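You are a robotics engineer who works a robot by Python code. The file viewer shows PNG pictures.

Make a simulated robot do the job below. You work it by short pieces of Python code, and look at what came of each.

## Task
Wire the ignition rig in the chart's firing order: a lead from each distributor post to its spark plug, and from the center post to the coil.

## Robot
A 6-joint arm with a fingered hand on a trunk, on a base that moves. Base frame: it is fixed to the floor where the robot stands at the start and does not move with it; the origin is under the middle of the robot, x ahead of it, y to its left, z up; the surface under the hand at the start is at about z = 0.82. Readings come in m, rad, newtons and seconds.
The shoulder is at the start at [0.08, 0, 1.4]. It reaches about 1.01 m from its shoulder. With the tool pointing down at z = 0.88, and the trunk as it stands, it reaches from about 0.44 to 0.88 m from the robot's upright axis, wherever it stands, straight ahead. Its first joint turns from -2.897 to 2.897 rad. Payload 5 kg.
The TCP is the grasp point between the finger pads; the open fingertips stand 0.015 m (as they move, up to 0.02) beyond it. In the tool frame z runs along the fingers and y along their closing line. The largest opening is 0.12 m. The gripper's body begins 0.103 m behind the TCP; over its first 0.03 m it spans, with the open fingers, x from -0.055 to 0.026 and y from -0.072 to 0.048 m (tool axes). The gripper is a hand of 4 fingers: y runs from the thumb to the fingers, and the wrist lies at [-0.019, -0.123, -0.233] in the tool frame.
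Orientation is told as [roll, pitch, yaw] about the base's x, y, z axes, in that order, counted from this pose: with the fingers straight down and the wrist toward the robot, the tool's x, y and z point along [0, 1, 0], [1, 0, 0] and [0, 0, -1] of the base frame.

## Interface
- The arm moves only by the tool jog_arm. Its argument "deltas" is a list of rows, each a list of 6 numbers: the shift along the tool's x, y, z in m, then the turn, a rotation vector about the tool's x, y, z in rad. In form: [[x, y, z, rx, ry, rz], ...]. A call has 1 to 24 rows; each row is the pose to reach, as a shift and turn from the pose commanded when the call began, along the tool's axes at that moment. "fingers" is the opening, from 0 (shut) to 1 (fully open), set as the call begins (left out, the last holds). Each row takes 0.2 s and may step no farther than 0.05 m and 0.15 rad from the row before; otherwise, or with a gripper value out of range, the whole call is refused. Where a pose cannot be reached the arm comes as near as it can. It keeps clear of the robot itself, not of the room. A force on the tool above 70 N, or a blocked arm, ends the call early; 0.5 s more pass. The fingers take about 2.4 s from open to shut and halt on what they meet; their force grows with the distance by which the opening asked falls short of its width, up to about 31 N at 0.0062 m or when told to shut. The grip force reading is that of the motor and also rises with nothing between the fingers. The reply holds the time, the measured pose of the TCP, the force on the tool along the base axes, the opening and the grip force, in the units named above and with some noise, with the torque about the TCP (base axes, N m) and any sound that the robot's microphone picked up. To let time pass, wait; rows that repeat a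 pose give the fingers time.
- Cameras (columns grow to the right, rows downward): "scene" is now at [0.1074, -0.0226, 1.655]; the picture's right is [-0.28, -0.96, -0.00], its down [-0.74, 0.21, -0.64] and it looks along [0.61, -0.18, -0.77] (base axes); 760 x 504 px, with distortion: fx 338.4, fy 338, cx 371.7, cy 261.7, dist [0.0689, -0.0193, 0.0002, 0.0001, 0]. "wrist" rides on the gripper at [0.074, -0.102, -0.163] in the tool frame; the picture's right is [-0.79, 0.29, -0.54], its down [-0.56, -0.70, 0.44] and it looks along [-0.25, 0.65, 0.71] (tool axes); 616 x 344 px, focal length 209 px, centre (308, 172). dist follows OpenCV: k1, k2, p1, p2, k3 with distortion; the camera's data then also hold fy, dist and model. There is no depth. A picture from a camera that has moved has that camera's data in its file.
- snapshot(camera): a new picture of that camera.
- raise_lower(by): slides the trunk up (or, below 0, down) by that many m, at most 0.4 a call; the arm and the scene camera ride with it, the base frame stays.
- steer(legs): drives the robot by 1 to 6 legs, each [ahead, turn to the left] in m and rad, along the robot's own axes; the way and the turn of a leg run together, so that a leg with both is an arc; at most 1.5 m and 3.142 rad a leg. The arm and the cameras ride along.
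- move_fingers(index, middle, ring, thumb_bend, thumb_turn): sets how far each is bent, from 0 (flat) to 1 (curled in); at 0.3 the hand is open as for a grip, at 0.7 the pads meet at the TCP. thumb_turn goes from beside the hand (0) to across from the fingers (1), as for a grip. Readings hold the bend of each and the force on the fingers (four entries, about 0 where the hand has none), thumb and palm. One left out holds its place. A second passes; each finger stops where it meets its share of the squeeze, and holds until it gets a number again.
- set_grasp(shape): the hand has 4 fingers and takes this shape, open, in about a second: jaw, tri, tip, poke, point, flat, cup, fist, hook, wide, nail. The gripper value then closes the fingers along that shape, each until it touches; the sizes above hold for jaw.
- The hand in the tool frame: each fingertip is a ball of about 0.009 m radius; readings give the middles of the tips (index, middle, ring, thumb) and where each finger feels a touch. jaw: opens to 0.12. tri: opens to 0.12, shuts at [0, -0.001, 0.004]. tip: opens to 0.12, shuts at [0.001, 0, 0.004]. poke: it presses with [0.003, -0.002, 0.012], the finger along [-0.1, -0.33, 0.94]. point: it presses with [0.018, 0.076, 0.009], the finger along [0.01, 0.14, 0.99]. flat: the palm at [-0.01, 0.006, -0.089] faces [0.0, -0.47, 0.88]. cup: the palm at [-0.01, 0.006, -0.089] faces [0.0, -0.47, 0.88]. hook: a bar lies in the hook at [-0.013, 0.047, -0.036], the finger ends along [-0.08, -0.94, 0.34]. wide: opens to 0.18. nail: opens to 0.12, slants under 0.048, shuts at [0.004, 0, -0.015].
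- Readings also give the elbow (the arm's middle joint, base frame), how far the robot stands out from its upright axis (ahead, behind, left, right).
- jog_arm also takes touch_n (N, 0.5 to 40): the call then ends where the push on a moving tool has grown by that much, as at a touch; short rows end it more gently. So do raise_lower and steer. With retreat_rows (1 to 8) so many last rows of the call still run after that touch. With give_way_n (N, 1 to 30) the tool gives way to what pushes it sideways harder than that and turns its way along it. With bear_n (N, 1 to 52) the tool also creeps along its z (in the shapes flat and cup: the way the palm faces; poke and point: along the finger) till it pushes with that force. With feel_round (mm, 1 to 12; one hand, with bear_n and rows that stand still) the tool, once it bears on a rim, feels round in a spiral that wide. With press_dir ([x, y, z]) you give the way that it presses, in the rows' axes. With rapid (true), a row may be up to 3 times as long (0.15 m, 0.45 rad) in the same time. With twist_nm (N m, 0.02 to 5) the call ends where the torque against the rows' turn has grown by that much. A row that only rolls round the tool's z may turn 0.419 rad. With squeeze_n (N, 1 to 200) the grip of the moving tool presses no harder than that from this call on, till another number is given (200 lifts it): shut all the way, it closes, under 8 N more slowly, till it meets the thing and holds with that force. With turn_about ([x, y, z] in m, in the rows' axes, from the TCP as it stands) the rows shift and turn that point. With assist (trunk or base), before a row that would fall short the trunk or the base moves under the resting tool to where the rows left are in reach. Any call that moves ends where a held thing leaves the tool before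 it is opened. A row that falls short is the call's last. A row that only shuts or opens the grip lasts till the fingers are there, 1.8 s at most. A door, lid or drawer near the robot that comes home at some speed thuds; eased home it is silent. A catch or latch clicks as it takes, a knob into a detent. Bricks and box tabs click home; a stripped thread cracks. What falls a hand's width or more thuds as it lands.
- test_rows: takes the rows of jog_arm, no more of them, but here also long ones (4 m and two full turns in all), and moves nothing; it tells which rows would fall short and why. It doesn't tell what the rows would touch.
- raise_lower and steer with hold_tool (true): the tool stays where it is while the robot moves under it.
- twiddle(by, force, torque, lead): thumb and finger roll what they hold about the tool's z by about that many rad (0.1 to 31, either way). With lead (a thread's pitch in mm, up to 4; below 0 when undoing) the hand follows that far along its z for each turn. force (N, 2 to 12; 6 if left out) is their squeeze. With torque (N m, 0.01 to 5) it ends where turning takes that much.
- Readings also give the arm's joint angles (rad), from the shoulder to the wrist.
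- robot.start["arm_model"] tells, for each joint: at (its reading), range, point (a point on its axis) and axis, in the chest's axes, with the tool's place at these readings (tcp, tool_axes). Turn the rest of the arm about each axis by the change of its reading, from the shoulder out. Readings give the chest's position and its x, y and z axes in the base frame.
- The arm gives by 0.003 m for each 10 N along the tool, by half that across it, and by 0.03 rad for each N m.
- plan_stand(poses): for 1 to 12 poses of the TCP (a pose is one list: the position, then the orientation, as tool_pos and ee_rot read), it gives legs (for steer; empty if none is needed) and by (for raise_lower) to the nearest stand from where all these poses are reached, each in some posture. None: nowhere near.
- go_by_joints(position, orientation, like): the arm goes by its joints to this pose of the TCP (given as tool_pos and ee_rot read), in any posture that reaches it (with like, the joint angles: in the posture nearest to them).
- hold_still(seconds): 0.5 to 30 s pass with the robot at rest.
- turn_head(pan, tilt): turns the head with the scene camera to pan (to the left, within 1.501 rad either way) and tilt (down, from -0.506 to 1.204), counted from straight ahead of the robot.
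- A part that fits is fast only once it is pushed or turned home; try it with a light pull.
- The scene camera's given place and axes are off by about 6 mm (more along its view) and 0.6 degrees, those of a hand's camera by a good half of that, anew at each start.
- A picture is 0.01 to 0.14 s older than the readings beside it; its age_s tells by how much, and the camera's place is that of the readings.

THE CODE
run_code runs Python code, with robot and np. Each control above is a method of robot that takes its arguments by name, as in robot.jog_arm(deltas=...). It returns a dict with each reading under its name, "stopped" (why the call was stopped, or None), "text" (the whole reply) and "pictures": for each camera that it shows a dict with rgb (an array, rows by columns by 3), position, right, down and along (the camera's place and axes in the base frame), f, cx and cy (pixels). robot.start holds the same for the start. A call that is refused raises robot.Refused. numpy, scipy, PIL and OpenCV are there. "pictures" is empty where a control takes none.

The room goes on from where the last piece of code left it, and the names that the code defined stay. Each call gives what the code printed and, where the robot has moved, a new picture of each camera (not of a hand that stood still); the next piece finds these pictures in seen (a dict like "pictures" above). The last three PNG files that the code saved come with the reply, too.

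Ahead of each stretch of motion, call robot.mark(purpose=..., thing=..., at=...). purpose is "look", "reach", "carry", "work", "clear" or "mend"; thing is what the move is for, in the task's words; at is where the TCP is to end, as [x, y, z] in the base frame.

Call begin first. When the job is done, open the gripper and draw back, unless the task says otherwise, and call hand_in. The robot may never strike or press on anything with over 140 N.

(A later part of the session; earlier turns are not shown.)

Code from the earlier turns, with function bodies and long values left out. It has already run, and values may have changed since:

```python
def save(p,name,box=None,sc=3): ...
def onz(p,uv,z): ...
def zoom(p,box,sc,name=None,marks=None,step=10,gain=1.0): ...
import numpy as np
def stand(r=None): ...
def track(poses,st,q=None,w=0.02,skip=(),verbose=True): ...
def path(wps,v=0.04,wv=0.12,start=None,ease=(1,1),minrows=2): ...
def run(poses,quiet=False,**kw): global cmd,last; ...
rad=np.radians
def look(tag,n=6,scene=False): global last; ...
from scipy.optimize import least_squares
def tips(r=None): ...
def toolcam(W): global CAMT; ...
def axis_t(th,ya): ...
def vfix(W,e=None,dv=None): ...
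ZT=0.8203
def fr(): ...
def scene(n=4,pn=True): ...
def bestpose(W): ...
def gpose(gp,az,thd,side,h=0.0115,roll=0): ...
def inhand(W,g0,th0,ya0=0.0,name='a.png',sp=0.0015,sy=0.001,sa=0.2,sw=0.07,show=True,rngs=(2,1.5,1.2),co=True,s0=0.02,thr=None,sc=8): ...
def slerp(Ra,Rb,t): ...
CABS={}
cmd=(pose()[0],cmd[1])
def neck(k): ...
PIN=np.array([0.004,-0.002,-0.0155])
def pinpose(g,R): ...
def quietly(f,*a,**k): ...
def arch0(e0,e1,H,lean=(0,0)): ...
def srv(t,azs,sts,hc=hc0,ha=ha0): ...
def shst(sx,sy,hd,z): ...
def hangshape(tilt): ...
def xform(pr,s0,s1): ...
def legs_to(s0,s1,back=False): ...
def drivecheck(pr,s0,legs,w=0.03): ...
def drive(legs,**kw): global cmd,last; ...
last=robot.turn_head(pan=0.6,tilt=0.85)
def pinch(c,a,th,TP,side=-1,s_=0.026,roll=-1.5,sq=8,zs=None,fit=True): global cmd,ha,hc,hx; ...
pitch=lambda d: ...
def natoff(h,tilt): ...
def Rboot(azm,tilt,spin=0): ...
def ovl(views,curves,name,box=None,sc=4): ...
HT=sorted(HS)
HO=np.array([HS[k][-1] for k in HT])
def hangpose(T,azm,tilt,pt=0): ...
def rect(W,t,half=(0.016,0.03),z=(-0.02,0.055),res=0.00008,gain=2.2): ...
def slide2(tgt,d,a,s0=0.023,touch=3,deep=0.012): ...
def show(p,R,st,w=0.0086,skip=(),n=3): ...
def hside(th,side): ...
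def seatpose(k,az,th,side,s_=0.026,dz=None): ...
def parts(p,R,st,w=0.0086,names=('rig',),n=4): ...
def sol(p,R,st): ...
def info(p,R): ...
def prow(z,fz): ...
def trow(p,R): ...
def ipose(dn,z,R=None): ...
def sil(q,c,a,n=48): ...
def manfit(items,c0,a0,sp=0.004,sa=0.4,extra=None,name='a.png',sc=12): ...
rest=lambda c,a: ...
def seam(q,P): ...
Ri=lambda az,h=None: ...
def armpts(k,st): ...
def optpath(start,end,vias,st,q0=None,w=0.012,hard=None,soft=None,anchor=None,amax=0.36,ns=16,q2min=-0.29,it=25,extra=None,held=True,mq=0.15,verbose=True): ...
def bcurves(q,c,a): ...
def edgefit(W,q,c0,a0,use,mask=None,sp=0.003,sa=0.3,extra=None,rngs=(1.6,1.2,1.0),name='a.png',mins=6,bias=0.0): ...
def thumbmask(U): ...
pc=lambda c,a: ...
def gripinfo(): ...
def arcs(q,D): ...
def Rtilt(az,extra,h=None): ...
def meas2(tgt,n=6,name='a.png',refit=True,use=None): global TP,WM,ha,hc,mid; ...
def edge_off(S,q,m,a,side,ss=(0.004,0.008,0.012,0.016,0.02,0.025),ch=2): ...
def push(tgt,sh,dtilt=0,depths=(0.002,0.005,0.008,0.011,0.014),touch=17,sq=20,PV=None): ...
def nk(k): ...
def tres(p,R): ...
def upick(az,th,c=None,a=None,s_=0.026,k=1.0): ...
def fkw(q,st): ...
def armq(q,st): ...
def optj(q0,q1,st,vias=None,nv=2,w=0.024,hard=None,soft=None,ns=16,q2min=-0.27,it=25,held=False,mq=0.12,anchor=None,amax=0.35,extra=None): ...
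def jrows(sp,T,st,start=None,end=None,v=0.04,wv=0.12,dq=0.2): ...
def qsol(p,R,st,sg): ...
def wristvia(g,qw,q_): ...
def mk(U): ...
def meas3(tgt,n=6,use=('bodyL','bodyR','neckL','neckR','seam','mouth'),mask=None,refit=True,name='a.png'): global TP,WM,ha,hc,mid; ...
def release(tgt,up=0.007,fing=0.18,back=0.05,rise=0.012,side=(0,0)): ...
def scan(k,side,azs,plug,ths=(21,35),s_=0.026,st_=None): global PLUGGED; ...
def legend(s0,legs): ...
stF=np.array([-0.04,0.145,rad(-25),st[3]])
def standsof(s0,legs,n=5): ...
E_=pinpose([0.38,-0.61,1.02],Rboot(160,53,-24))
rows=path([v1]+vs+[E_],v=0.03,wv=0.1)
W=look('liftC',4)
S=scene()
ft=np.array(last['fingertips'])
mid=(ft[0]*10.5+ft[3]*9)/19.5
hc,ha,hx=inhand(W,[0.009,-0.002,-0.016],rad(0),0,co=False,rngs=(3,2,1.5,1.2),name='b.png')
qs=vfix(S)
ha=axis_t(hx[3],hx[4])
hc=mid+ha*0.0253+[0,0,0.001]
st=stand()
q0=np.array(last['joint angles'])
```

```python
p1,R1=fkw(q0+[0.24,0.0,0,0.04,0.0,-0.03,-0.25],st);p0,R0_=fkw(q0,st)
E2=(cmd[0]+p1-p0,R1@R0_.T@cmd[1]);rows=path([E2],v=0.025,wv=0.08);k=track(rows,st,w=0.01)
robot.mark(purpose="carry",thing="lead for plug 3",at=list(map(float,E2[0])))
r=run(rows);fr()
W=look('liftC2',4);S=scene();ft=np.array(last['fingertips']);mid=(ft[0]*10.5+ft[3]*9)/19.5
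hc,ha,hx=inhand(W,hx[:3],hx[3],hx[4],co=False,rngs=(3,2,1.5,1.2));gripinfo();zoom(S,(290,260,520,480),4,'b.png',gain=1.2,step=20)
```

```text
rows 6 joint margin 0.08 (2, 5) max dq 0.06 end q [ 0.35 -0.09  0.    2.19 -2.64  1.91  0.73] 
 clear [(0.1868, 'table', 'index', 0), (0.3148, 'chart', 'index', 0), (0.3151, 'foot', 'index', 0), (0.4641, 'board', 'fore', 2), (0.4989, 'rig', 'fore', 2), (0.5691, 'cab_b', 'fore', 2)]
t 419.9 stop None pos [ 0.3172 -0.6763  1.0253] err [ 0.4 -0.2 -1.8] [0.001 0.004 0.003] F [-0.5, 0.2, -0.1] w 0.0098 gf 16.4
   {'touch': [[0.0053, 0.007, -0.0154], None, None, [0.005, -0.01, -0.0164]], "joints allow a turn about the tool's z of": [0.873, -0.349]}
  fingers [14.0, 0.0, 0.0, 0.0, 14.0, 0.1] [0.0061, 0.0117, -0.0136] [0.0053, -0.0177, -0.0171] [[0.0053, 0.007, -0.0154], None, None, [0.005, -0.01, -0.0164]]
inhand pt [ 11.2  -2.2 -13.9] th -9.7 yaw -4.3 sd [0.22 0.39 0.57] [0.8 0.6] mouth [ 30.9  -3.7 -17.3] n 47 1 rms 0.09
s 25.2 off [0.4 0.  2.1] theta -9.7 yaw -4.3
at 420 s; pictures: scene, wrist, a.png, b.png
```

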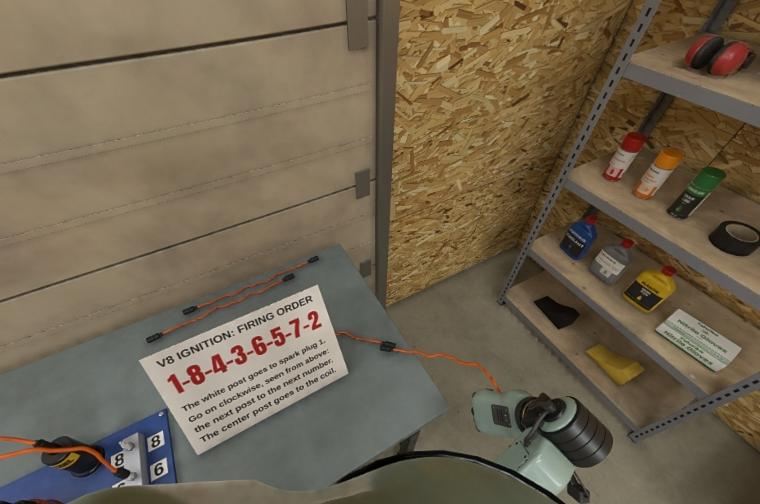

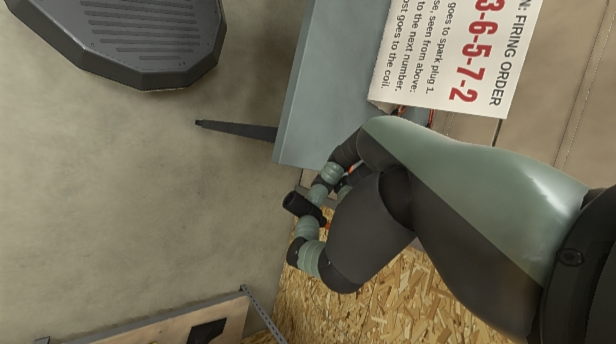

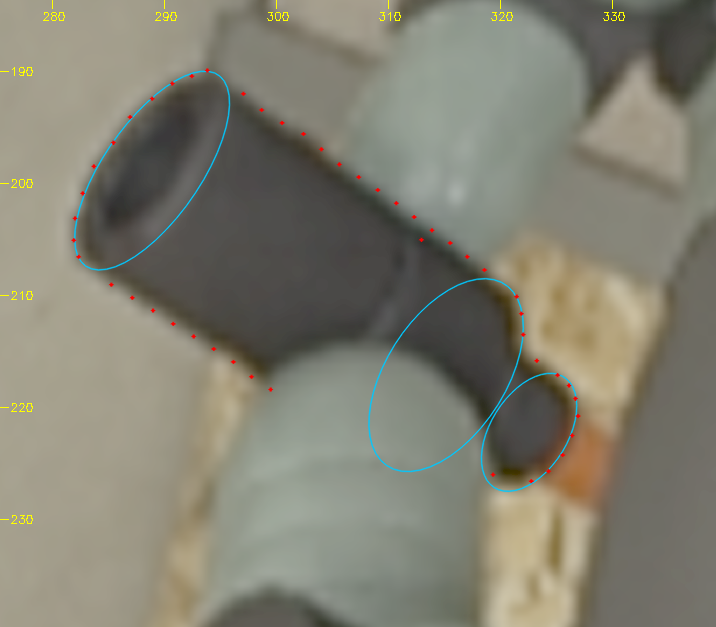

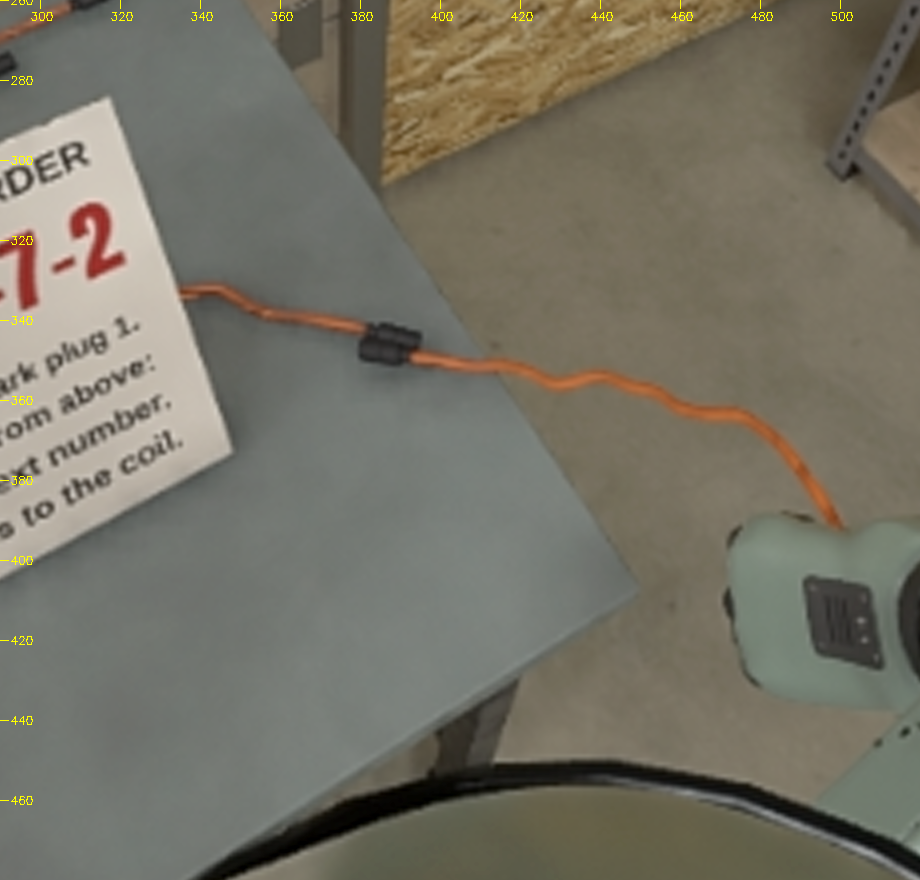

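```python
qs=vfix(S);print('C far mouth',onz(qs,(379.5,347),0.829),'neck',onz(qs,(392,349),0.829),'D mouth',onz(qs,(394.5,345),0.829),'D neck',onz(qs,(381,342),0.829))
stF_=tuple(stF)
scan('S3',-1,range(-90,61,15),['P3'],ths=(10,21,35),st_=stF_)
scan('S3',1,range(-75,91,15),['P3'],ths=(10,21,35),st_=stF_)
```

```text
C far mouth [ 0.6584 -0.5589  0.829 ] neck [ 0.634  -0.5893  0.829 ] D mouth [ 0.6417 -0.603   0.829 ] D neck [ 0.6708 -0.5713  0.829 ]
S3 -1  -90 th10 m-9.00 rig   9 index tips  3 cab  23 c || th21 m-9.00 rig   9 index tips  4 cab  20 c || th35 m-9.00 rig  10 index tips  4 cab  17 c
S3 -1  -75 th10 m-9.00 rig   9 index tips  3 cab  34 c || th21 m-9.00 rig   9 index tips  4 cab  32 c || th35 m-9.00 rig  10 index tips  4 cab  30 c
S3 -1  -60 th10 m-9.00 rig   7 thumb tips  3 cab  42 c || th21 m-9.00 rig   9 index tips  4 cab  41 c || th35 m 0.73 rig  10 index tips  4 cab  36 c
S3 -1  -45 th10 m 0.39 rig   2 thumb tips  3 cab  50 c || th21 m 0.64 rig   9 index tips  4 cab  50 c || th35 m 0.57 rig  10 index tips  4 cab  44 c
S3 -1  -30 th10 m 0.53 rig   0 thumb tips  3 cab  56 c || th21 m 0.48 rig   9 index tips  4 cab  56 c || th35 m 0.46 rig  10 index tips  4 cab  53 c
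S3 -1  -15 th10 m 0.42 rig   0 thumb tips  3 cab  59 c || th21 m 0.39 rig   9 index tips  4 cab  59 c || th35 m 0.40 rig  10 index tips  4 cab  59 c
S3 -1    0 th10 m 0.38 rig   8 palm  tips  3 cab  62 c || th21 m 0.36 rig   9 index tips  4 cab  62 c || th35 m 0.40 rig  10 index tips  4 cab  61 c
S3 -1   15 th10 m 0.42 rig   3 palm  tips  3 cab  59 c || th21 m 0.41 rig   9 index tips  4 cab  58 c || th35 m 0.45 rig  10 index tips  4 cab  58 c
S3 -1   30 th10 m 0.53 rig -11 cam   tips  3 cab  55 c || th21 m 0.51 rig  -1 cam   tips  4 cab  55 c || th35 m 0.55 rig  10 index tips  4 cab  54 c
S3 -1   45 th10 m 0.40 rig -22 cam   tips  3 cab  48 c || th21 m 0.69 rig  -6 cam   tips  4 cab  35 e || th35 m 0.70 rig   0 cam   tips  4 cab  20 a
S3 -1   60 th10 m-9.00 rig -39 wrist tips  3 cab  10 e || th21 m-9.00 rig -37 cam   tips  4 cab -16 e || th35 m 0.22 rig -27 cam   tips  4 cab -25 e
S3 1  -75 th10 m-9.00 rig   9 thumb tips  3 cab  29 c || th21 m-9.00 rig  10 thumb tips  3 cab  28 c || th35 m-9.00 rig  10 thumb tips  4 cab  26 c
S3 1  -60 th10 m-9.00 rig   9 thumb tips  3 cab  38 c || th21 m-9.00 rig  10 thumb tips  3 cab  37 c || th35 m-9.00 rig  10 thumb tips  4 cab  35 c
S3 1  -45 th10 m-9.00 rig  -2 curl  tips  3 cab  48 c || th21 m-9.00 rig   1 curl  tips  3 cab  47 c || th35 m-9.00 rig   1 curl  tips  4 cab  45 c
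S3 1  -30 th10 m-9.00 rig -11 curl  tips  3 cab  56 c || th21 m-9.00 rig -15 curl  tips  3 cab  55 c || th35 m-9.00 rig  -3 curl  tips  4 cab  54 c
S3 1  -15 th10 m-9.00 rig  -7 palm  tips  3 cab  59 c || th21 m-9.00 rig  -1 palm  tips  3 cab  59 c || th35 m-9.00 rig   3 curl  tips  4 cab  59 c
S3 1    0 th10 m-9.00 rig   0 palm  tips  3 cab  62 c || th21 m-9.00 rig   5 palm  tips  3 cab  61 c || th35 m-9.00 rig   8 curl  tips  4 cab  61 c
S3 1   15 th10 m-9.00 rig   6 thumb tips  3 cab  58 c || th21 m 0.38 rig  10 thumb tips  3 cab  58 c || th35 m 0.68 rig  10 thumb tips  4 cab  58 c
S3 1   30 th10 m 0.44 rig   5 thumb tips  3 cab  55 c || th21 m 0.53 rig  10 thumb tips  3 cab  54 c || th35 m 0.51 rig  10 thumb tips  4 cab  53 c
S3 1   45 th10 m 0.49 rig   5 thumb tips  3 cab  48 c || th21 m 0.42 rig  10 thumb tips  3 cab  47 c || th35 m 0.41 rig  10 thumb tips  4 cab  46 c
S3 1   60 th10 m 0.45 rig   6 palm  tips  3 cab  40 c || th21 m 0.38 rig   4 palm  tips  3 cab  39 c || th35 m 0.37 rig   3 palm  tips  4 cab  38 c
S3 1   75 th10 m 0.51 rig  -5 palm  tips  3 cab  32 c || th21 m 0.42 rig  -9 palm  tips  3 cab  30 c || th35 m 0.39 rig -10 palm  tips  4 cab  27 c
S3 1   90 th10 m 0.30 rig -17 palm  tips  3 cab  20 c || th21 m 0.55 rig -19 palm  tips  3 cab  17 c || th35 m 0.48 rig -18 palm  tips  4 cab  13 c
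at 420 s; pictures: none, as the robot has not moved
```

```python
st=stand();qs=vfix(S)
def tract(e,hands,L):
    e=np.array(e,float);out=[]
    for h in hands:
        d=h[:2]-e;n=np.linalg.norm(d)
        if n>L: e=e+d/n*(n-L)
        out.append(e.copy())
    return np.array(out)
g=cmd[0]+cmd[1]@PIN;e0=np.array([0.634,-0.589]);L_=np.linalg.norm(g[:2]-e0);print(L_)
for stF in (np.array([-0.04,0.145,rad(-25),st[3]]),np.array([0.0,0.125,rad(-25),st[3]])):
  for l2 in(-0.07,-0.2):
    o=least_squares(lambda v:np.r_[legend(st,[[v[0],v[1]],[v[2],v[3]]])[:3]-stF[:3],0.3*(v[2]-l2)],[-0.38,0,-0.06,0.7]).x
    legsB=[[float(o[0]),float(o[1])],[float(o[2]),float(o[3])]];print(np.round(legsB,3).tolist())
    H=np.array([xform((g,cmd[1]),st,s_)[0] for s_ in standsof(st,legsB,30)]);E=tract(e0,H,L_)
    print(np.round(np.c_[H[::10,:2],E[::10]],3).tolist())
```

```text
0.33298263553861585
[[-0.369, -0.071], [-0.07, 0.746]]
[[0.31, -0.666, 0.634, -0.589], [0.247, -0.559, 0.578, -0.591], [0.186, -0.45, 0.497, -0.569], [0.128, -0.34, 0.407, -0.522], [0.22, -0.276, 0.407, -0.522], [0.293, -0.192, 0.401, -0.507], [0.344, -0.093, 0.384, -0.423]]
[[-0.248, -0.262], [-0.2, 0.937]]
[[0.31, -0.666, 0.634, -0.589], [0.239, -0.602, 0.572, -0.596], [0.174, -0.532, 0.502, -0.59], [0.115, -0.457, 0.428, -0.569], [0.229, -0.362, 0.428, -0.569], [0.307, -0.236, 0.421, -0.549], [0.344, -0.093, 0.393, -0.422]]
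[[-0.335, -0.212], [-0.07, 0.887]]
[[0.31, -0.666, 0.634, -0.589], [0.234, -0.574, 0.566, -0.593], [0.164, -0.477, 0.482, -0.576], [0.102, -0.375, 0.393, -0.536], [0.221, -0.317, 0.393, -0.536], [0.318, -0.227, 0.393, -0.536], [0.384, -0.113, 0.386, -0.446]]
[[-0.216, -0.417], [-0.2, 1.092]]
[[0.31, -0.666, 0.634, -0.589], [0.222, -0.617, 0.555, -0.6], [0.142, -0.555, 0.473, -0.596], [0.072, -0.484, 0.391, -0.578], [0.219, -0.402, 0.391, -0.578], [0.328, -0.272, 0.391, -0.578], [0.384, -0.113, 0.384, -0.446]]
at 420 s; pictures: none, as the robot has not moved
```

```python
st=stand();stF=np.array([-0.04,0.145,rad(-25),st[3]])
o=least_squares(lambda v:np.r_[legend(st,[[v[0],v[1]],[v[2],v[3]]])[:3]-stF[:3],0.3*(v[2]+0.1)],[-0.38,0,-0.06,0.7]).x
legsB=[[float(o[0]),float(o[1])],[float(o[2]),float(o[3])]];print(np.round(legsB,3).tolist())
g=np.array([0.455,-0.715,1.075]);E3=pinpose(g,cmd[1]);print(info(*E3),sol(*E3,st))
H=np.array([xform((g,cmd[1]),st,s_)[0] for s_ in standsof(st,legsB,30)]);E=tract(e0,H,0.295)
print(np.round(np.c_[H[::10,:2],E[::10]],3).tolist())
rows=path([E3],v=0.035,wv=0.1);k=track(rows,st,w=0.01);drivecheck(E3,st,legsB)
PF=xform(E3,st,stF);print(info(*PF))
for az in(90,100,110):
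    pg,Rg=gpose(np.array([0.50,-0.07]),rad(az),21,-1,h=0.0105);show(pg,Rg,stF)
```

```text
[[-0.341, -0.116], [-0.1, 0.791]]
boot azm 154 tilt 74 | fingers az -77 down 51 [ 0.    0.15  2.02  0.41 -1.85 -2.1 ] m0.16 | [ 0.    0.15  2.02 -2.74  1.85  1.04] m0.13
[[0.455, -0.715, 0.634, -0.589], [0.388, -0.623, 0.634, -0.589], [0.325, -0.529, 0.614, -0.586], [0.265, -0.432, 0.532, -0.557], [0.373, -0.323, 0.532, -0.557], [0.449, -0.189, 0.507, -0.478], [0.487, -0.04, 0.495, -0.335]]
rows 7 joint margin 0.13 (2, 5) max dq 0.08 end q [ 0.    0.15  0.    2.02 -2.74  1.85  1.04] 
 clear [(0.2122, 'table', 'index', 1), (0.3254, 'chart', 'index', 6), (0.3465, 'foot', 'index', 6), (0.4687, 'board', 'fore', 0), (0.5039, 'rig', 'fore', 0), (0.5732, 'cab_b', 'fore', 0)]
drive end [-0.04   0.145 -0.436  1.544] tcp [ 0.499 -0.043  1.064] [(0.1762, 'rig', 'index'), (0.1868, 'cab_b', 'curl'), (0.2261, 'board', 'index'), (0.2306, 'table', 'index')]
boot azm -168 tilt 74 | fingers az -38 down 51
   [ 0.5   -0.067  0.814] [ 0.24  0.22  1.07  0.76 -1.07 -0.86] m0.49 | [ 0.24  0.22  1.07 -2.39  1.07  2.28] m0.48 [(0.0044, 'table', 'thumb'), (0.0725, 'foot', 'index'), (0.0743, 'chart', 'index')]
   [ 0.5   -0.067  0.814] [ 0.25  0.31  0.94  0.78 -1.16 -1.03] m0.58 | [ 0.25  0.31  0.94 -2.36  1.16  2.11] m0.50 [(0.0044, 'table', 'thumb'), (0.0723, 'foot', 'index'), (0.0741, 'chart', 'index')]
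   [ 0.499 -0.067  0.814] [ 0.25  0.41  0.79  0.78 -1.23 -1.19] m0.68 | [ 0.25  0.41  0.79 -2.36  1.23  1.95] m0.50 [(0.0044, 'table', 'thumb'), (0.0737, 'foot', 'index'), (0.0754, 'chart', 'index')]
at 420 s; pictures: none, as the robot has not moved
```

```python
robot.mark(purpose="carry",thing="lead for plug 3",at=list(map(float,PF[0])))
r=run(rows);fr()
if last['gripper_width']>0.006 and not r['stopped']:
    drive(legsB);fr()
W=look('backC',4);S=scene();ft=np.array(last['fingertips']);mid=(ft[0]*10.5+ft[3]*9)/19.5
hc,ha,hx=inhand(W,hx[:3],hx[3],hx[4],co=False,rngs=(3,2,1.5,1.2));gripinfo();save(S,'b.png',sc=2)
```

```text
t 422.3 stop None pos [ 0.4634 -0.7249  1.0633] err [ 1.8 -0.2 -0.6] [0.002 0.007 0.   ] F [-0.8, 1.0, 0.9] w 0.0091 gf 15.6
   {'touch': [[0.0055, 0.0061, -0.0148], None, None, [0.0052, -0.0096, -0.0162]], "joints allow a turn about the tool's z of": [1.571, -0.175]}
  fingers [14.4, 0.1, 0.0, 0.1, 14.3, 0.0] [0.0061, 0.0117, -0.0136] [0.004, -0.0173, -0.0167] [[0.0055, 0.0061, -0.0148], None, None, [0.0052, -0.0096, -0.0162]]
stand [-0.0378  0.1391 -0.4329  1.5437] None
t 427.2 stop None pos [ 0.5047 -0.0477  1.0625] err [ 3.4 -0.1 -1.3] [-0.001 -0.001  0.01 ] F [0.6, -0.1, 0.0] w 0.009 gf 15.9
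   {'touch': [[0.0051, 0.0066, -0.0143], None, None, [0.0052, -0.0104, -0.0156]]}
  fingers [14.6, 0.0, 0.0, 0.0, 14.0, 0.1] [0.0061, 0.0117, -0.0136] [0.004, -0.0173, -0.0167] [[0.0051, 0.0066, -0.0143], None, None, [0.0052, -0.0104, -0.0156]]
inhand pt [ 11.1  -2.3 -13.4] th -14.4 yaw -5.3 sd [0.23 0.42 0.61] [0.7 0.5] mouth [ 30.4  -4.2 -18.4] n 47 0 rms 0.10
s 25.4 off [ 0.7 -0.1  2.9] theta -14.4 yaw -5.3
at 427 s; pictures: scene, wrist, a.png, b.png
```

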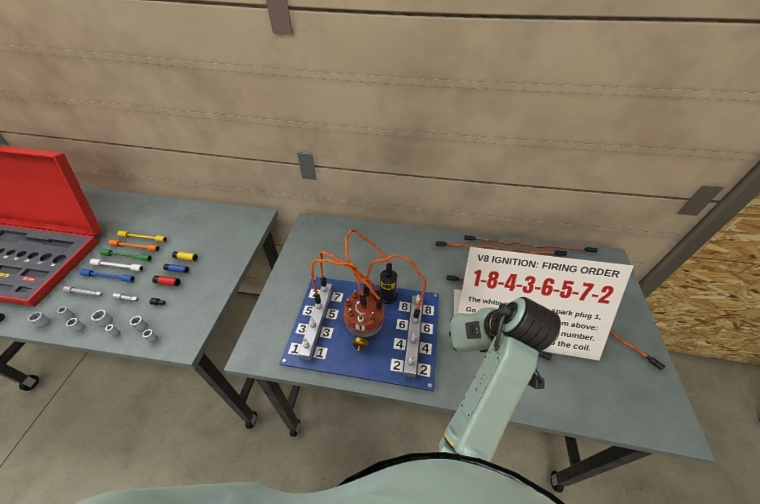

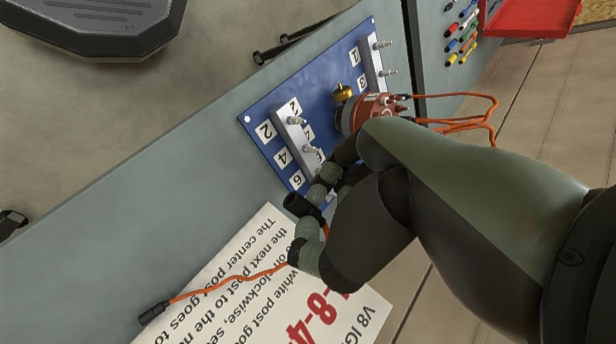

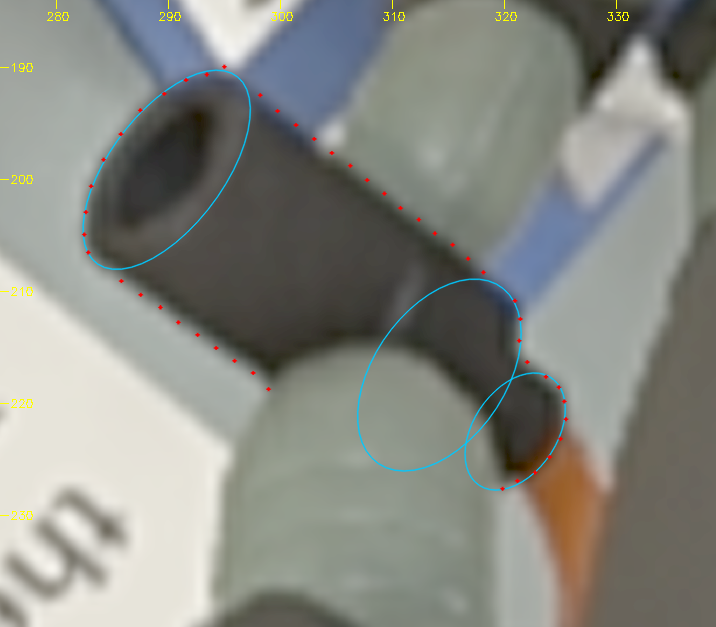

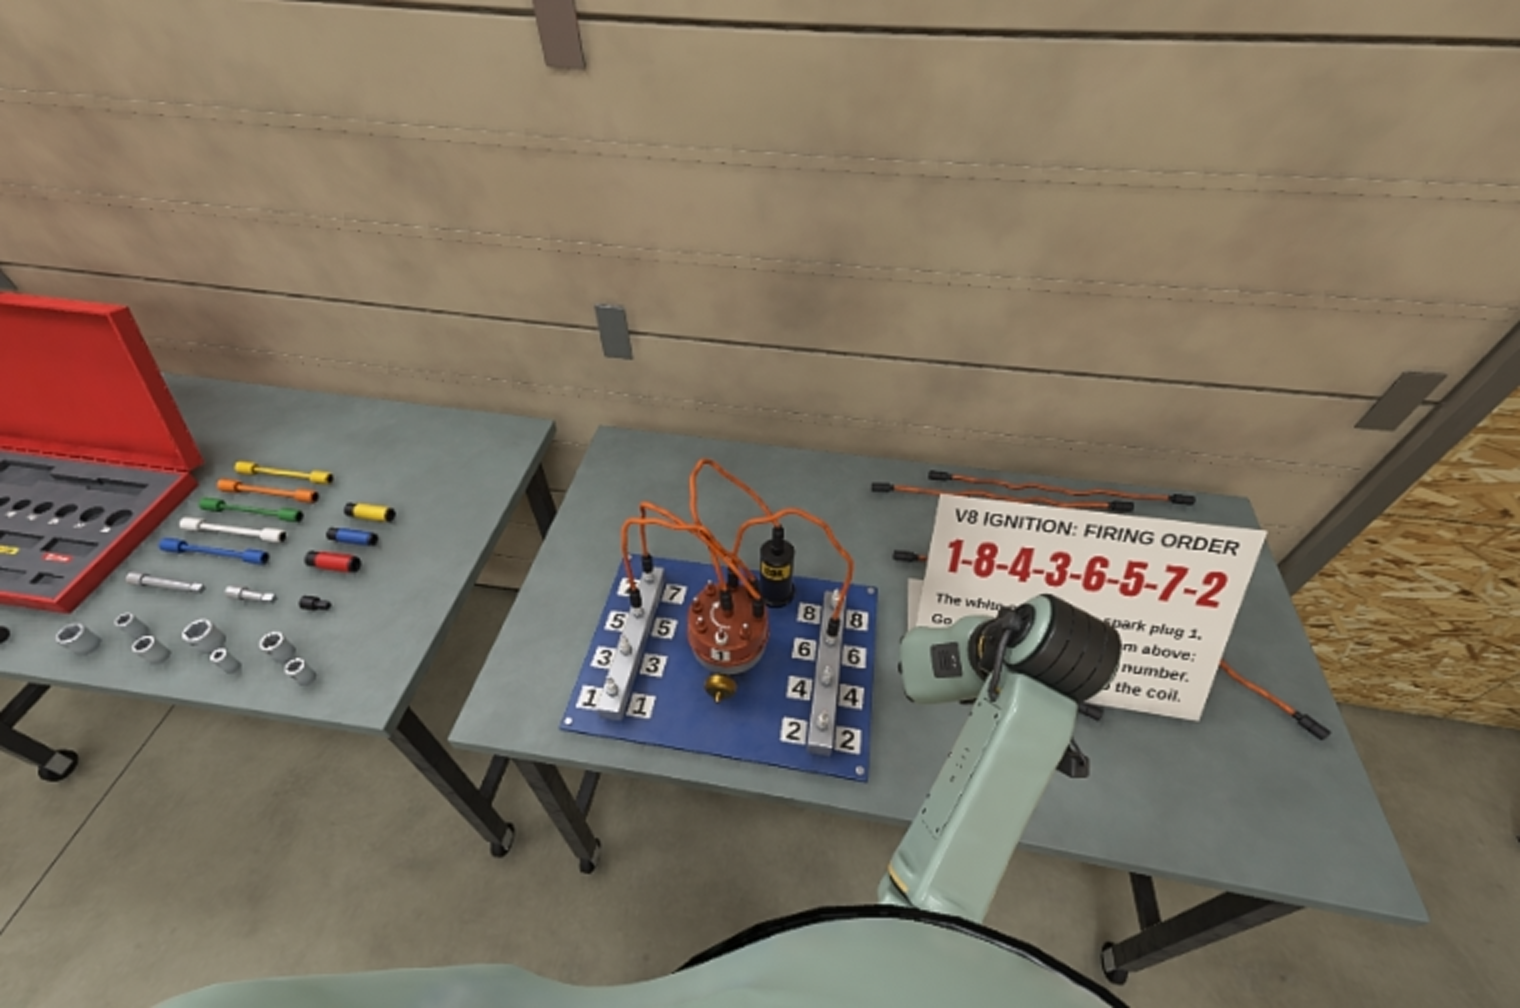

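```python
st=stand();TP,n=bestpose(W);q=vfix(W);print(n,np.round((TP[0]-cmd[0])*1000,1))
print('free mouth',onz(q,(141,320),0.829),'neck',onz(q,(168,303),0.829));print(last['joint angles'])
for x,az in((0.52,90),(0.55,90),(0.55,80),(0.55,100)):
    pg,Rg=gpose(np.array([x,-0.04]),rad(az),21,-1,h=0.0105);show(pg,Rg,st,w=0.012,n=4)
for g,azm,tilt in(((0.5,0.0,1.15),90,60),((0.5,0.1,1.3),80,45),((0.5,0.25,1.33),30,35),((0.52,0.3,1.33),10,30),((0.56,0.3,1.25),10,30)):
    hx3=hx[3];hx[3]=rad(21);ha_=ha;ha=axis_t(hx[3],0);p,R=pinpose(g,Rboot(azm,tilt,88));print(info(p,R));show(p,R,st);hx[3]=hx3;ha=ha_
print(HT,HO)
```

```text
257 [ 3.8  1.7 -0.3]
free mouth [ 0.6122 -0.298   0.829 ] neck [ 0.6271 -0.2621  0.829 ]
[0.0, 0.155, 0.0, 2.012, -2.733, 1.848, 1.037]
   [ 0.52  -0.037  0.814] [ 0.16  0.2   1.1   0.74 -1.02 -0.78] m0.47 | [ 0.16  0.2   1.1  -2.4   1.02  2.36] m0.46 [(0.0044, 'table', 'thumb'), (0.0534, 'foot', 'index'), (0.0559, 'chart', 'index'), (0.0632, 'board', 'index')]
   [ 0.55  -0.037  0.814] [ 0.12  0.28  0.99  0.75 -0.97 -0.78] m0.55 | [ 0.12  0.28  0.99 -2.39  0.97  2.37] m0.47 [(0.0044, 'table', 'thumb'), (0.028, 'foot', 'index'), (0.0298, 'chart', 'index'), (0.0632, 'board', 'index')]
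   [ 0.551 -0.037  0.814] [ 0.1   0.2   1.1   0.68 -0.87 -0.57] m0.47 | [ 0.1   0.2   1.1  -2.46  0.87  2.58] m0.40 [(0.0044, 'table', 'thumb'), (0.0292, 'foot', 'index'), (0.0313, 'chart', 'index'), (0.0578, 'board', 'thumb')]
   [ 0.55  -0.037  0.814] [ 0.14  0.37  0.85  0.79 -1.06 -0.97] m0.64 | [ 0.14  0.37  0.85 -2.35  1.06  2.18] m0.51 [(0.0044, 'table', 'thumb'), (0.0278, 'foot', 'index'), (0.0296, 'chart', 'index'), (0.0582, 'board', 'index')]
boot azm 90 tilt 60 | fingers az 17 down 12
   [0.516 0.002 1.15 ] [ 0.32 -0.04  1.62  1.94 -1.37 -2.14] m0.23 | [ 0.32 -0.04  1.62 -1.2   1.37  1.  ] m0.23 [(0.2076, 'cab_b', 'itip'), (0.2295, 'table', 'cam'), (0.2363, 'rig', 'thumb')]
boot azm 80 tilt 45 | fingers az 4 down 16
   [0.516 0.1   1.3  ] [ 0.03 -0.18  2.33  1.4  -0.95 -1.73] m0.09 | [ 0.03 -0.18  2.33 -1.74  0.95  1.41] m0.09 [(0.2332, 'cab_b', 'ttip'), (0.2781, 'cab_e', 'itip'), (0.2866, 'cab_c', 'itip')]
boot azm 30 tilt 35 | fingers az -49 down 18
   [0.51  0.237 1.329] [-1.23  0.06  2.27 -1.34 -1.2  -0.08] m0.30 | [-1.23  0.06  2.27  1.8   1.2   3.06] m-0.06 [(0.2393, 'cab_e', 'ttip'), (0.2447, 'cab_c', 'itip'), (0.2485, 'cab_a', 'itip')]
boot azm 10 tilt 30 | fingers az -71 down 19
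   [0.525 0.285 1.329] [-1.31  0.37  1.87 -1.6  -1.55 -0.03] m0.46 | [-1.31  0.37  1.87  1.54  1.55  3.11] m-0.11 [(0.2255, 'cab_e', 'ttip'), (0.2273, 'cab_c', 'ttip'), (0.2326, 'cab_a', 'itip')]
boot azm 10 tilt 30 | fingers az -71 down 19
   [0.565 0.285 1.249] [-1.25  0.35  1.65 -1.58 -1.5   0.22] m0.51 | [-1.25  0.35  1.65  1.56  1.5  -2.93] m0.08 [(0.1363, 'cab_e', 'ttip'), (0.1384, 'cab_c', 'ttip'), (0.1433, 'cab_a', 'itip')]
[0, 20, 45, 70, 90, 120, 150] [[ 0.205  -0.2614]
 [ 0.2028 -0.2974]
 [ 0.192  -0.3412]
 [ 0.1722 -0.3822]
 [ 0.1499 -0.4115]
 [ 0.1072 -0.4472]
 [ 0.0559 -0.4701]]
at 427 s; pictures: none, as the robot has not moved
```

```python
pg,Rg=gpose(np.array([0.54,-0.025]),rad(92),21,-1,h=0.0105,roll=rad(-1.5))
ph,Rh=gpose(np.array([0.538,-0.03]),rad(92),12,-1,h=0.055,roll=rad(-1.5))
via=pinpose([0.51,-0.025,1.0],slerp(cmd[1],Rh,0.6))
rows=path([via,(ph,Rh)],v=0.03,wv=0.12);k=track(rows,st,w=0.01)
if k['margin']>0.08:
    robot.mark(purpose="mend",thing="lead for plug 3: square the swivelled boot on the table",at=list(map(float,pg)))
    r=run(rows);fr()
    W=look('sqC',4);S=scene();ft=np.array(last['fingertips']);mid=(ft[0]*10.5+ft[3]*9)/19.5
    hc,ha,hx=inhand(W,hx[:3],hx[3],hx[4],co=False,rngs=(3,2,1.5,1.2));gripinfo();zoom(S,(400,290,700,470),4,'b.png',step=20);save(W,'c.png',sc=2)
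```

```text
rows 18 joint margin 0.15 (2, 4) max dq 0.11 end q [ 0.07  0.14  0.    1.35 -2.58  1.03  2.49] 
 clear [(0.0484, 'table', 'thumb', 17), (0.0639, 'chart', 'index', 17), (0.0702, 'foot', 'index', 17), (0.0709, 'board', 'index', 17), (0.1083, 'rig', 'itip', 17), (0.1206, 'cab_b', 'index', 12)]
t 431.2 stop None pos [ 0.5421 -0.029   0.8572] err [ 3.2  0.5 -1.4] [-0.006  0.002  0.01 ] F [-0.4, 0.5, 0.6] w 0.0089 gf 16.3
   {'touch': [[0.0046, 0.0062, -0.0135], None, None, [0.0051, -0.0092, -0.0156]], "joints allow a turn about the tool's z of": [0.349, -1.222]}
  fingers [14.6, 0.1, 0.1, 0.0, 14.4, 0.1] [0.0061, 0.0117, -0.0136] [0.0036, -0.0178, -0.0164] [[0.0046, 0.0062, -0.0135], None, None, [0.0051, -0.0092, -0.0156]]
inhand pt [ 11.1  -2.6 -13.1] th -8.6 yaw -6.5 sd [0.22 0.4  0.59] [0.9 0.5] mouth [ 30.7  -4.9 -16.1] n 49 0 rms 0.08
s 25.8 off [ 0.4 -0.   2.6] theta -8.6 yaw -6.5
at 431 s; pictures: scene, wrist, a.png, b.png, c.png
```

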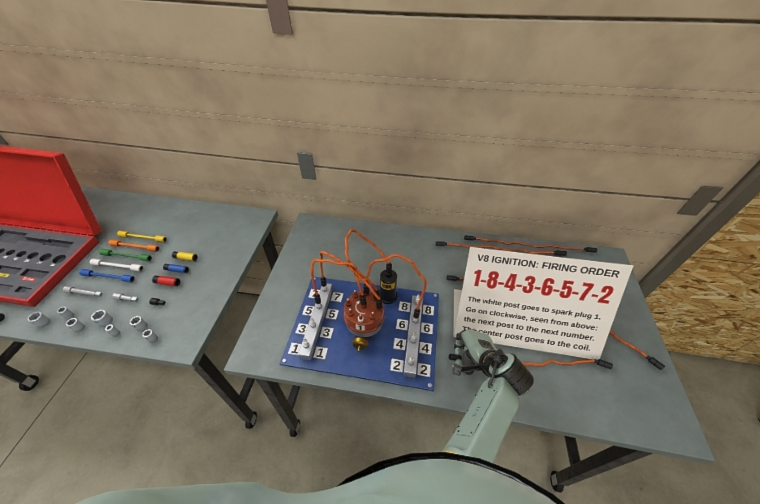

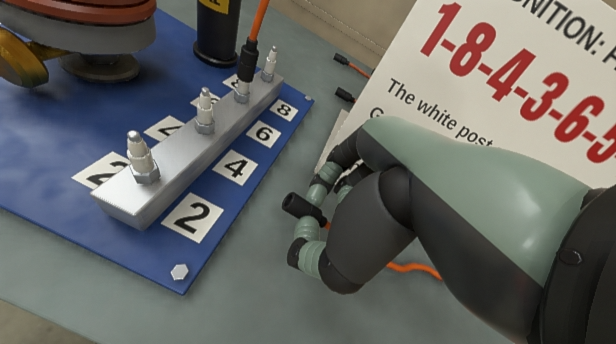

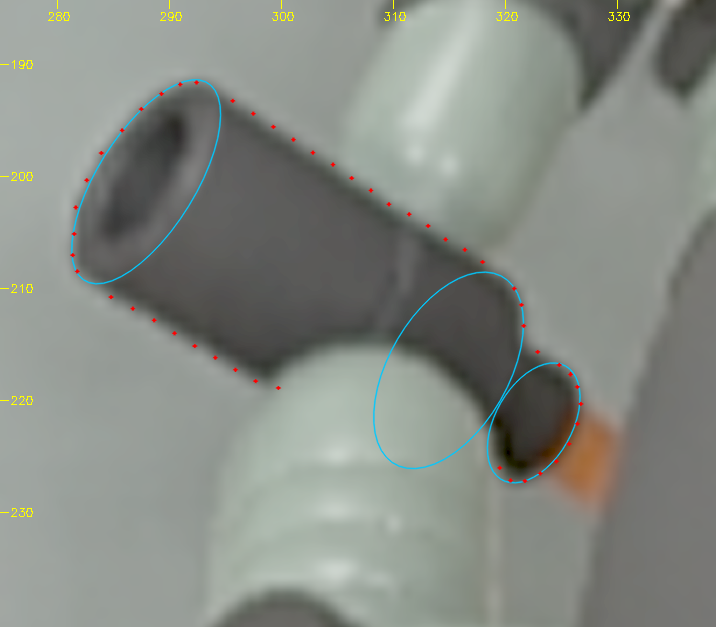

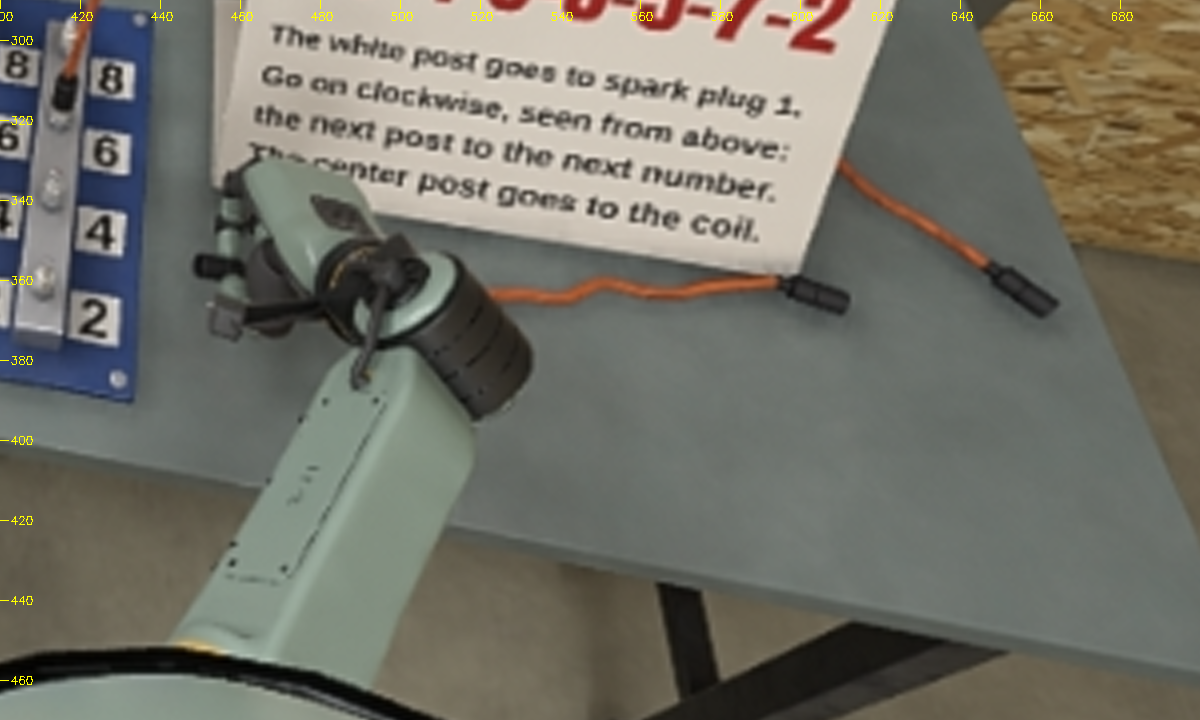

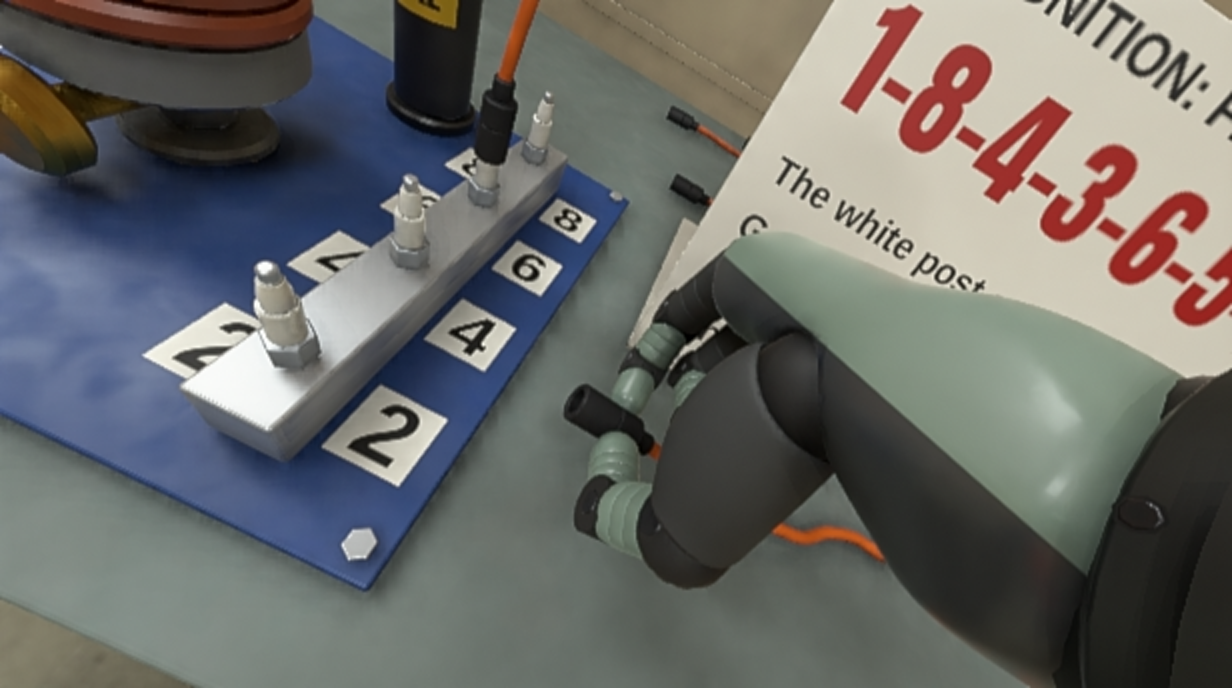

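```python
TP,n=bestpose(W);off=TP[0]-cmd[0];print(n,np.round(off*1000,1))
pg,Rg=gpose(np.array([0.54,-0.022]),rad(92),22,-1,h=0.0105,roll=rad(-1.5))
rows=path([(pg-off+[0,0,0.016],Rg)],v=0.012,wv=0.07,ease=(0,0))+[(pg-off+[0,0,z],Rg) for z in(0.010,0.006,0.003,0.001,-0.001,-0.003)]
r=run(rows,squeeze_n=4,touch_n=2.5);fr();print(tips())
W=look('sqC2',4);ft=np.array(last['fingertips']);mid=(ft[0]*10.5+ft[3]*9)/19.5
hc,ha,hx=inhand(W,[0.01,-0.002,-0.013],rad(20),hx[4],co=False,rngs=(3,2,1.5,1.2));gripinfo()
```

```text
190 [2.4 1.  0.1]
t 434.0 stop stopped in row 9: the force on the tool changed by as much as was asked; the commanded pose now lies on the row's line, as far along as the tool got pos [ 0.5394 -0.0191  0.8141] err [0. 0. 0.] [0. 0. 0.] F [-0.1, 0.0, 0.9] w 0.0097 gf 3.1
   {'touch': [[0.0047, 0.0059, -0.0158], None, None, [0.0042, -0.0102, -0.0154]], "joints allow a turn about the tool's z of": [0.349, -0.524], 'stopped in row 9': "the force on the tool changed by as much as was asked; the commanded pose now lies on the row's line, as far along as the tool got"}
  fingers [3.1, 0.0, 0.1, 0.0, 3.5, 0.0] [0.005, 0.0116, -0.0146] [0.0036, -0.0178, -0.0164] [[0.0047, 0.0059, -0.0158], None, None, [0.0042, -0.0102, -0.0154]]
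[[ 0.5506 -0.0195  0.8298]
 [ 0.5213 -0.0226  0.8302]]
inhand pt [ 10.2  -2.5 -11.4] th 18.2 yaw -5.6 sd [0.28 0.51 0.78] [0.7 0.6] mouth [29.1 -4.4 -5.2] n 33 5 rms 0.11
s 26.8 off [-0.6  0.1  1.9] theta 18.2 yaw -5.6
at 434 s; pictures: scene, wrist, a.png
```

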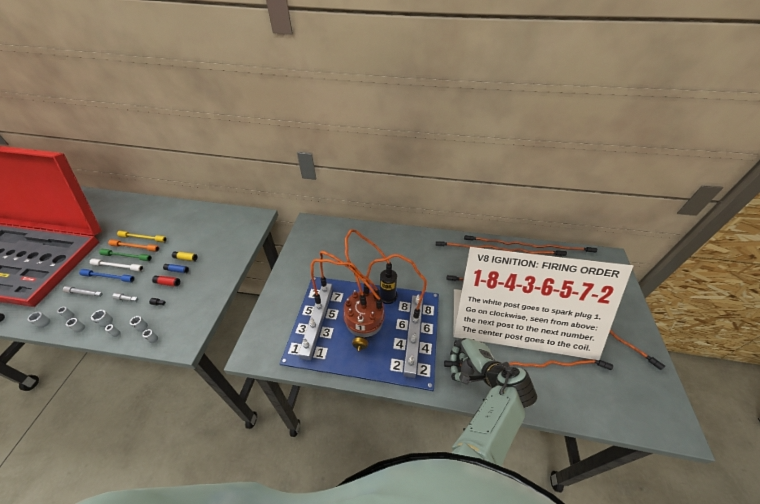

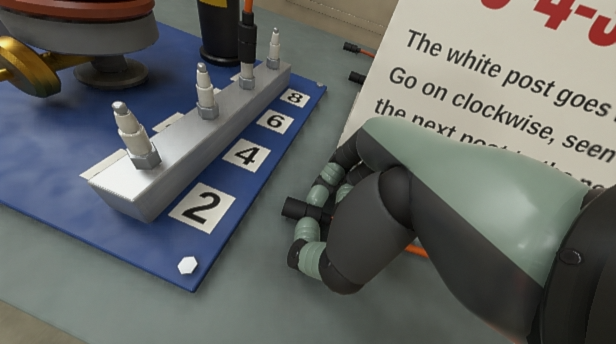

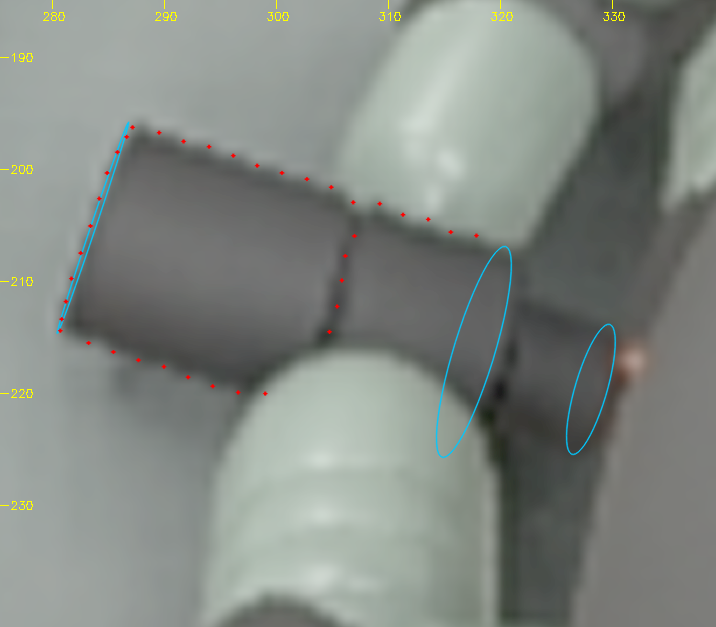

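```python
import types
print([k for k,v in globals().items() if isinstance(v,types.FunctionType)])
print({k:np.round(v[::6],3).tolist() for k,v in CABS.items()})
```

```text
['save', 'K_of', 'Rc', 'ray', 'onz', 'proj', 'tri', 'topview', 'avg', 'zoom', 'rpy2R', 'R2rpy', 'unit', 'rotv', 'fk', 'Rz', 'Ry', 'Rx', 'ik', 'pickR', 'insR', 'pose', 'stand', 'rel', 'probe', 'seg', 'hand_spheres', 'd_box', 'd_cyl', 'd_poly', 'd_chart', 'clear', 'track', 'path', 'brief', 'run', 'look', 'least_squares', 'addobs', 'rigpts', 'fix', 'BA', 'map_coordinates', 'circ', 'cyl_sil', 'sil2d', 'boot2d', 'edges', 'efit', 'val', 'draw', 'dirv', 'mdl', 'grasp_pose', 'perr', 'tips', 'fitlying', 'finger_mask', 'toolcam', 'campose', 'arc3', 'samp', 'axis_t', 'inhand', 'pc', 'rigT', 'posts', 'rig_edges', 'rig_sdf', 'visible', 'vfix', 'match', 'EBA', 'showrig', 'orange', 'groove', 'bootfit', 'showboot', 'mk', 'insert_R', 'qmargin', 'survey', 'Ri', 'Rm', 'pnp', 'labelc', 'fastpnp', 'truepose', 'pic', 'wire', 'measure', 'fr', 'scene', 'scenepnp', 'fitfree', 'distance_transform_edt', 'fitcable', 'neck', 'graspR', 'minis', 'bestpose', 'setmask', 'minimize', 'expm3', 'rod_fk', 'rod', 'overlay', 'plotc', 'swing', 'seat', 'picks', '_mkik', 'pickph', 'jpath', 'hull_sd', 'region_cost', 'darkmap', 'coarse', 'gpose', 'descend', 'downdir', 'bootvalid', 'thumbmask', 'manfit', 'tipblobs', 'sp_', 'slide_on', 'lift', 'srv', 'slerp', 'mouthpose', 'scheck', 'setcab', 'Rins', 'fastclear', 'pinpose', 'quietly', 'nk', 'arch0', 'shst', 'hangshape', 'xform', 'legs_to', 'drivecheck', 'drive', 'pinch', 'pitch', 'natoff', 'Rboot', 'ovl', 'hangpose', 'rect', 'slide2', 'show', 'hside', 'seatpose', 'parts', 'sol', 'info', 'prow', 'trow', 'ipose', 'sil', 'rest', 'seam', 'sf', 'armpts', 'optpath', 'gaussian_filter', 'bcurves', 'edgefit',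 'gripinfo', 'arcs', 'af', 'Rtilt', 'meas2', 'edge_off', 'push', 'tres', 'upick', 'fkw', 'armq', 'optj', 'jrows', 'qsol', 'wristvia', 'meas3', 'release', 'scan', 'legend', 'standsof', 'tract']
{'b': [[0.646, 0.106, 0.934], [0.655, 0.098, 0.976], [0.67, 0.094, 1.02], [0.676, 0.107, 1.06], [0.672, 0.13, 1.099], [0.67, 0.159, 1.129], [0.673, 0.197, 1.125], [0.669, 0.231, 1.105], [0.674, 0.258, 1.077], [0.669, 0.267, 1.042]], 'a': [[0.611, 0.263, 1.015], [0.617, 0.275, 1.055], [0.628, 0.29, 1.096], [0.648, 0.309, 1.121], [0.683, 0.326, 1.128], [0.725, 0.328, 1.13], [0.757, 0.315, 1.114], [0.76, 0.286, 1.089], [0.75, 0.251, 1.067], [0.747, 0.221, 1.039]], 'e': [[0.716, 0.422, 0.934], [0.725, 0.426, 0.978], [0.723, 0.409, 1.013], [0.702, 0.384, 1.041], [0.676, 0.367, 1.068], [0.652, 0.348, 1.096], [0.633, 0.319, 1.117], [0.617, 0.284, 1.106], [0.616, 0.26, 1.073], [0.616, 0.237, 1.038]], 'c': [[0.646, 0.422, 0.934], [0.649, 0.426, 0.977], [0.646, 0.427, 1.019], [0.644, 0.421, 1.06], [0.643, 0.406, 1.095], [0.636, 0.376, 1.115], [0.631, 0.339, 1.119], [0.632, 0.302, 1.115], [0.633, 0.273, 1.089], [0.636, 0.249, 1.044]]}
at 434 s; pictures: none, as the robot has not moved
```

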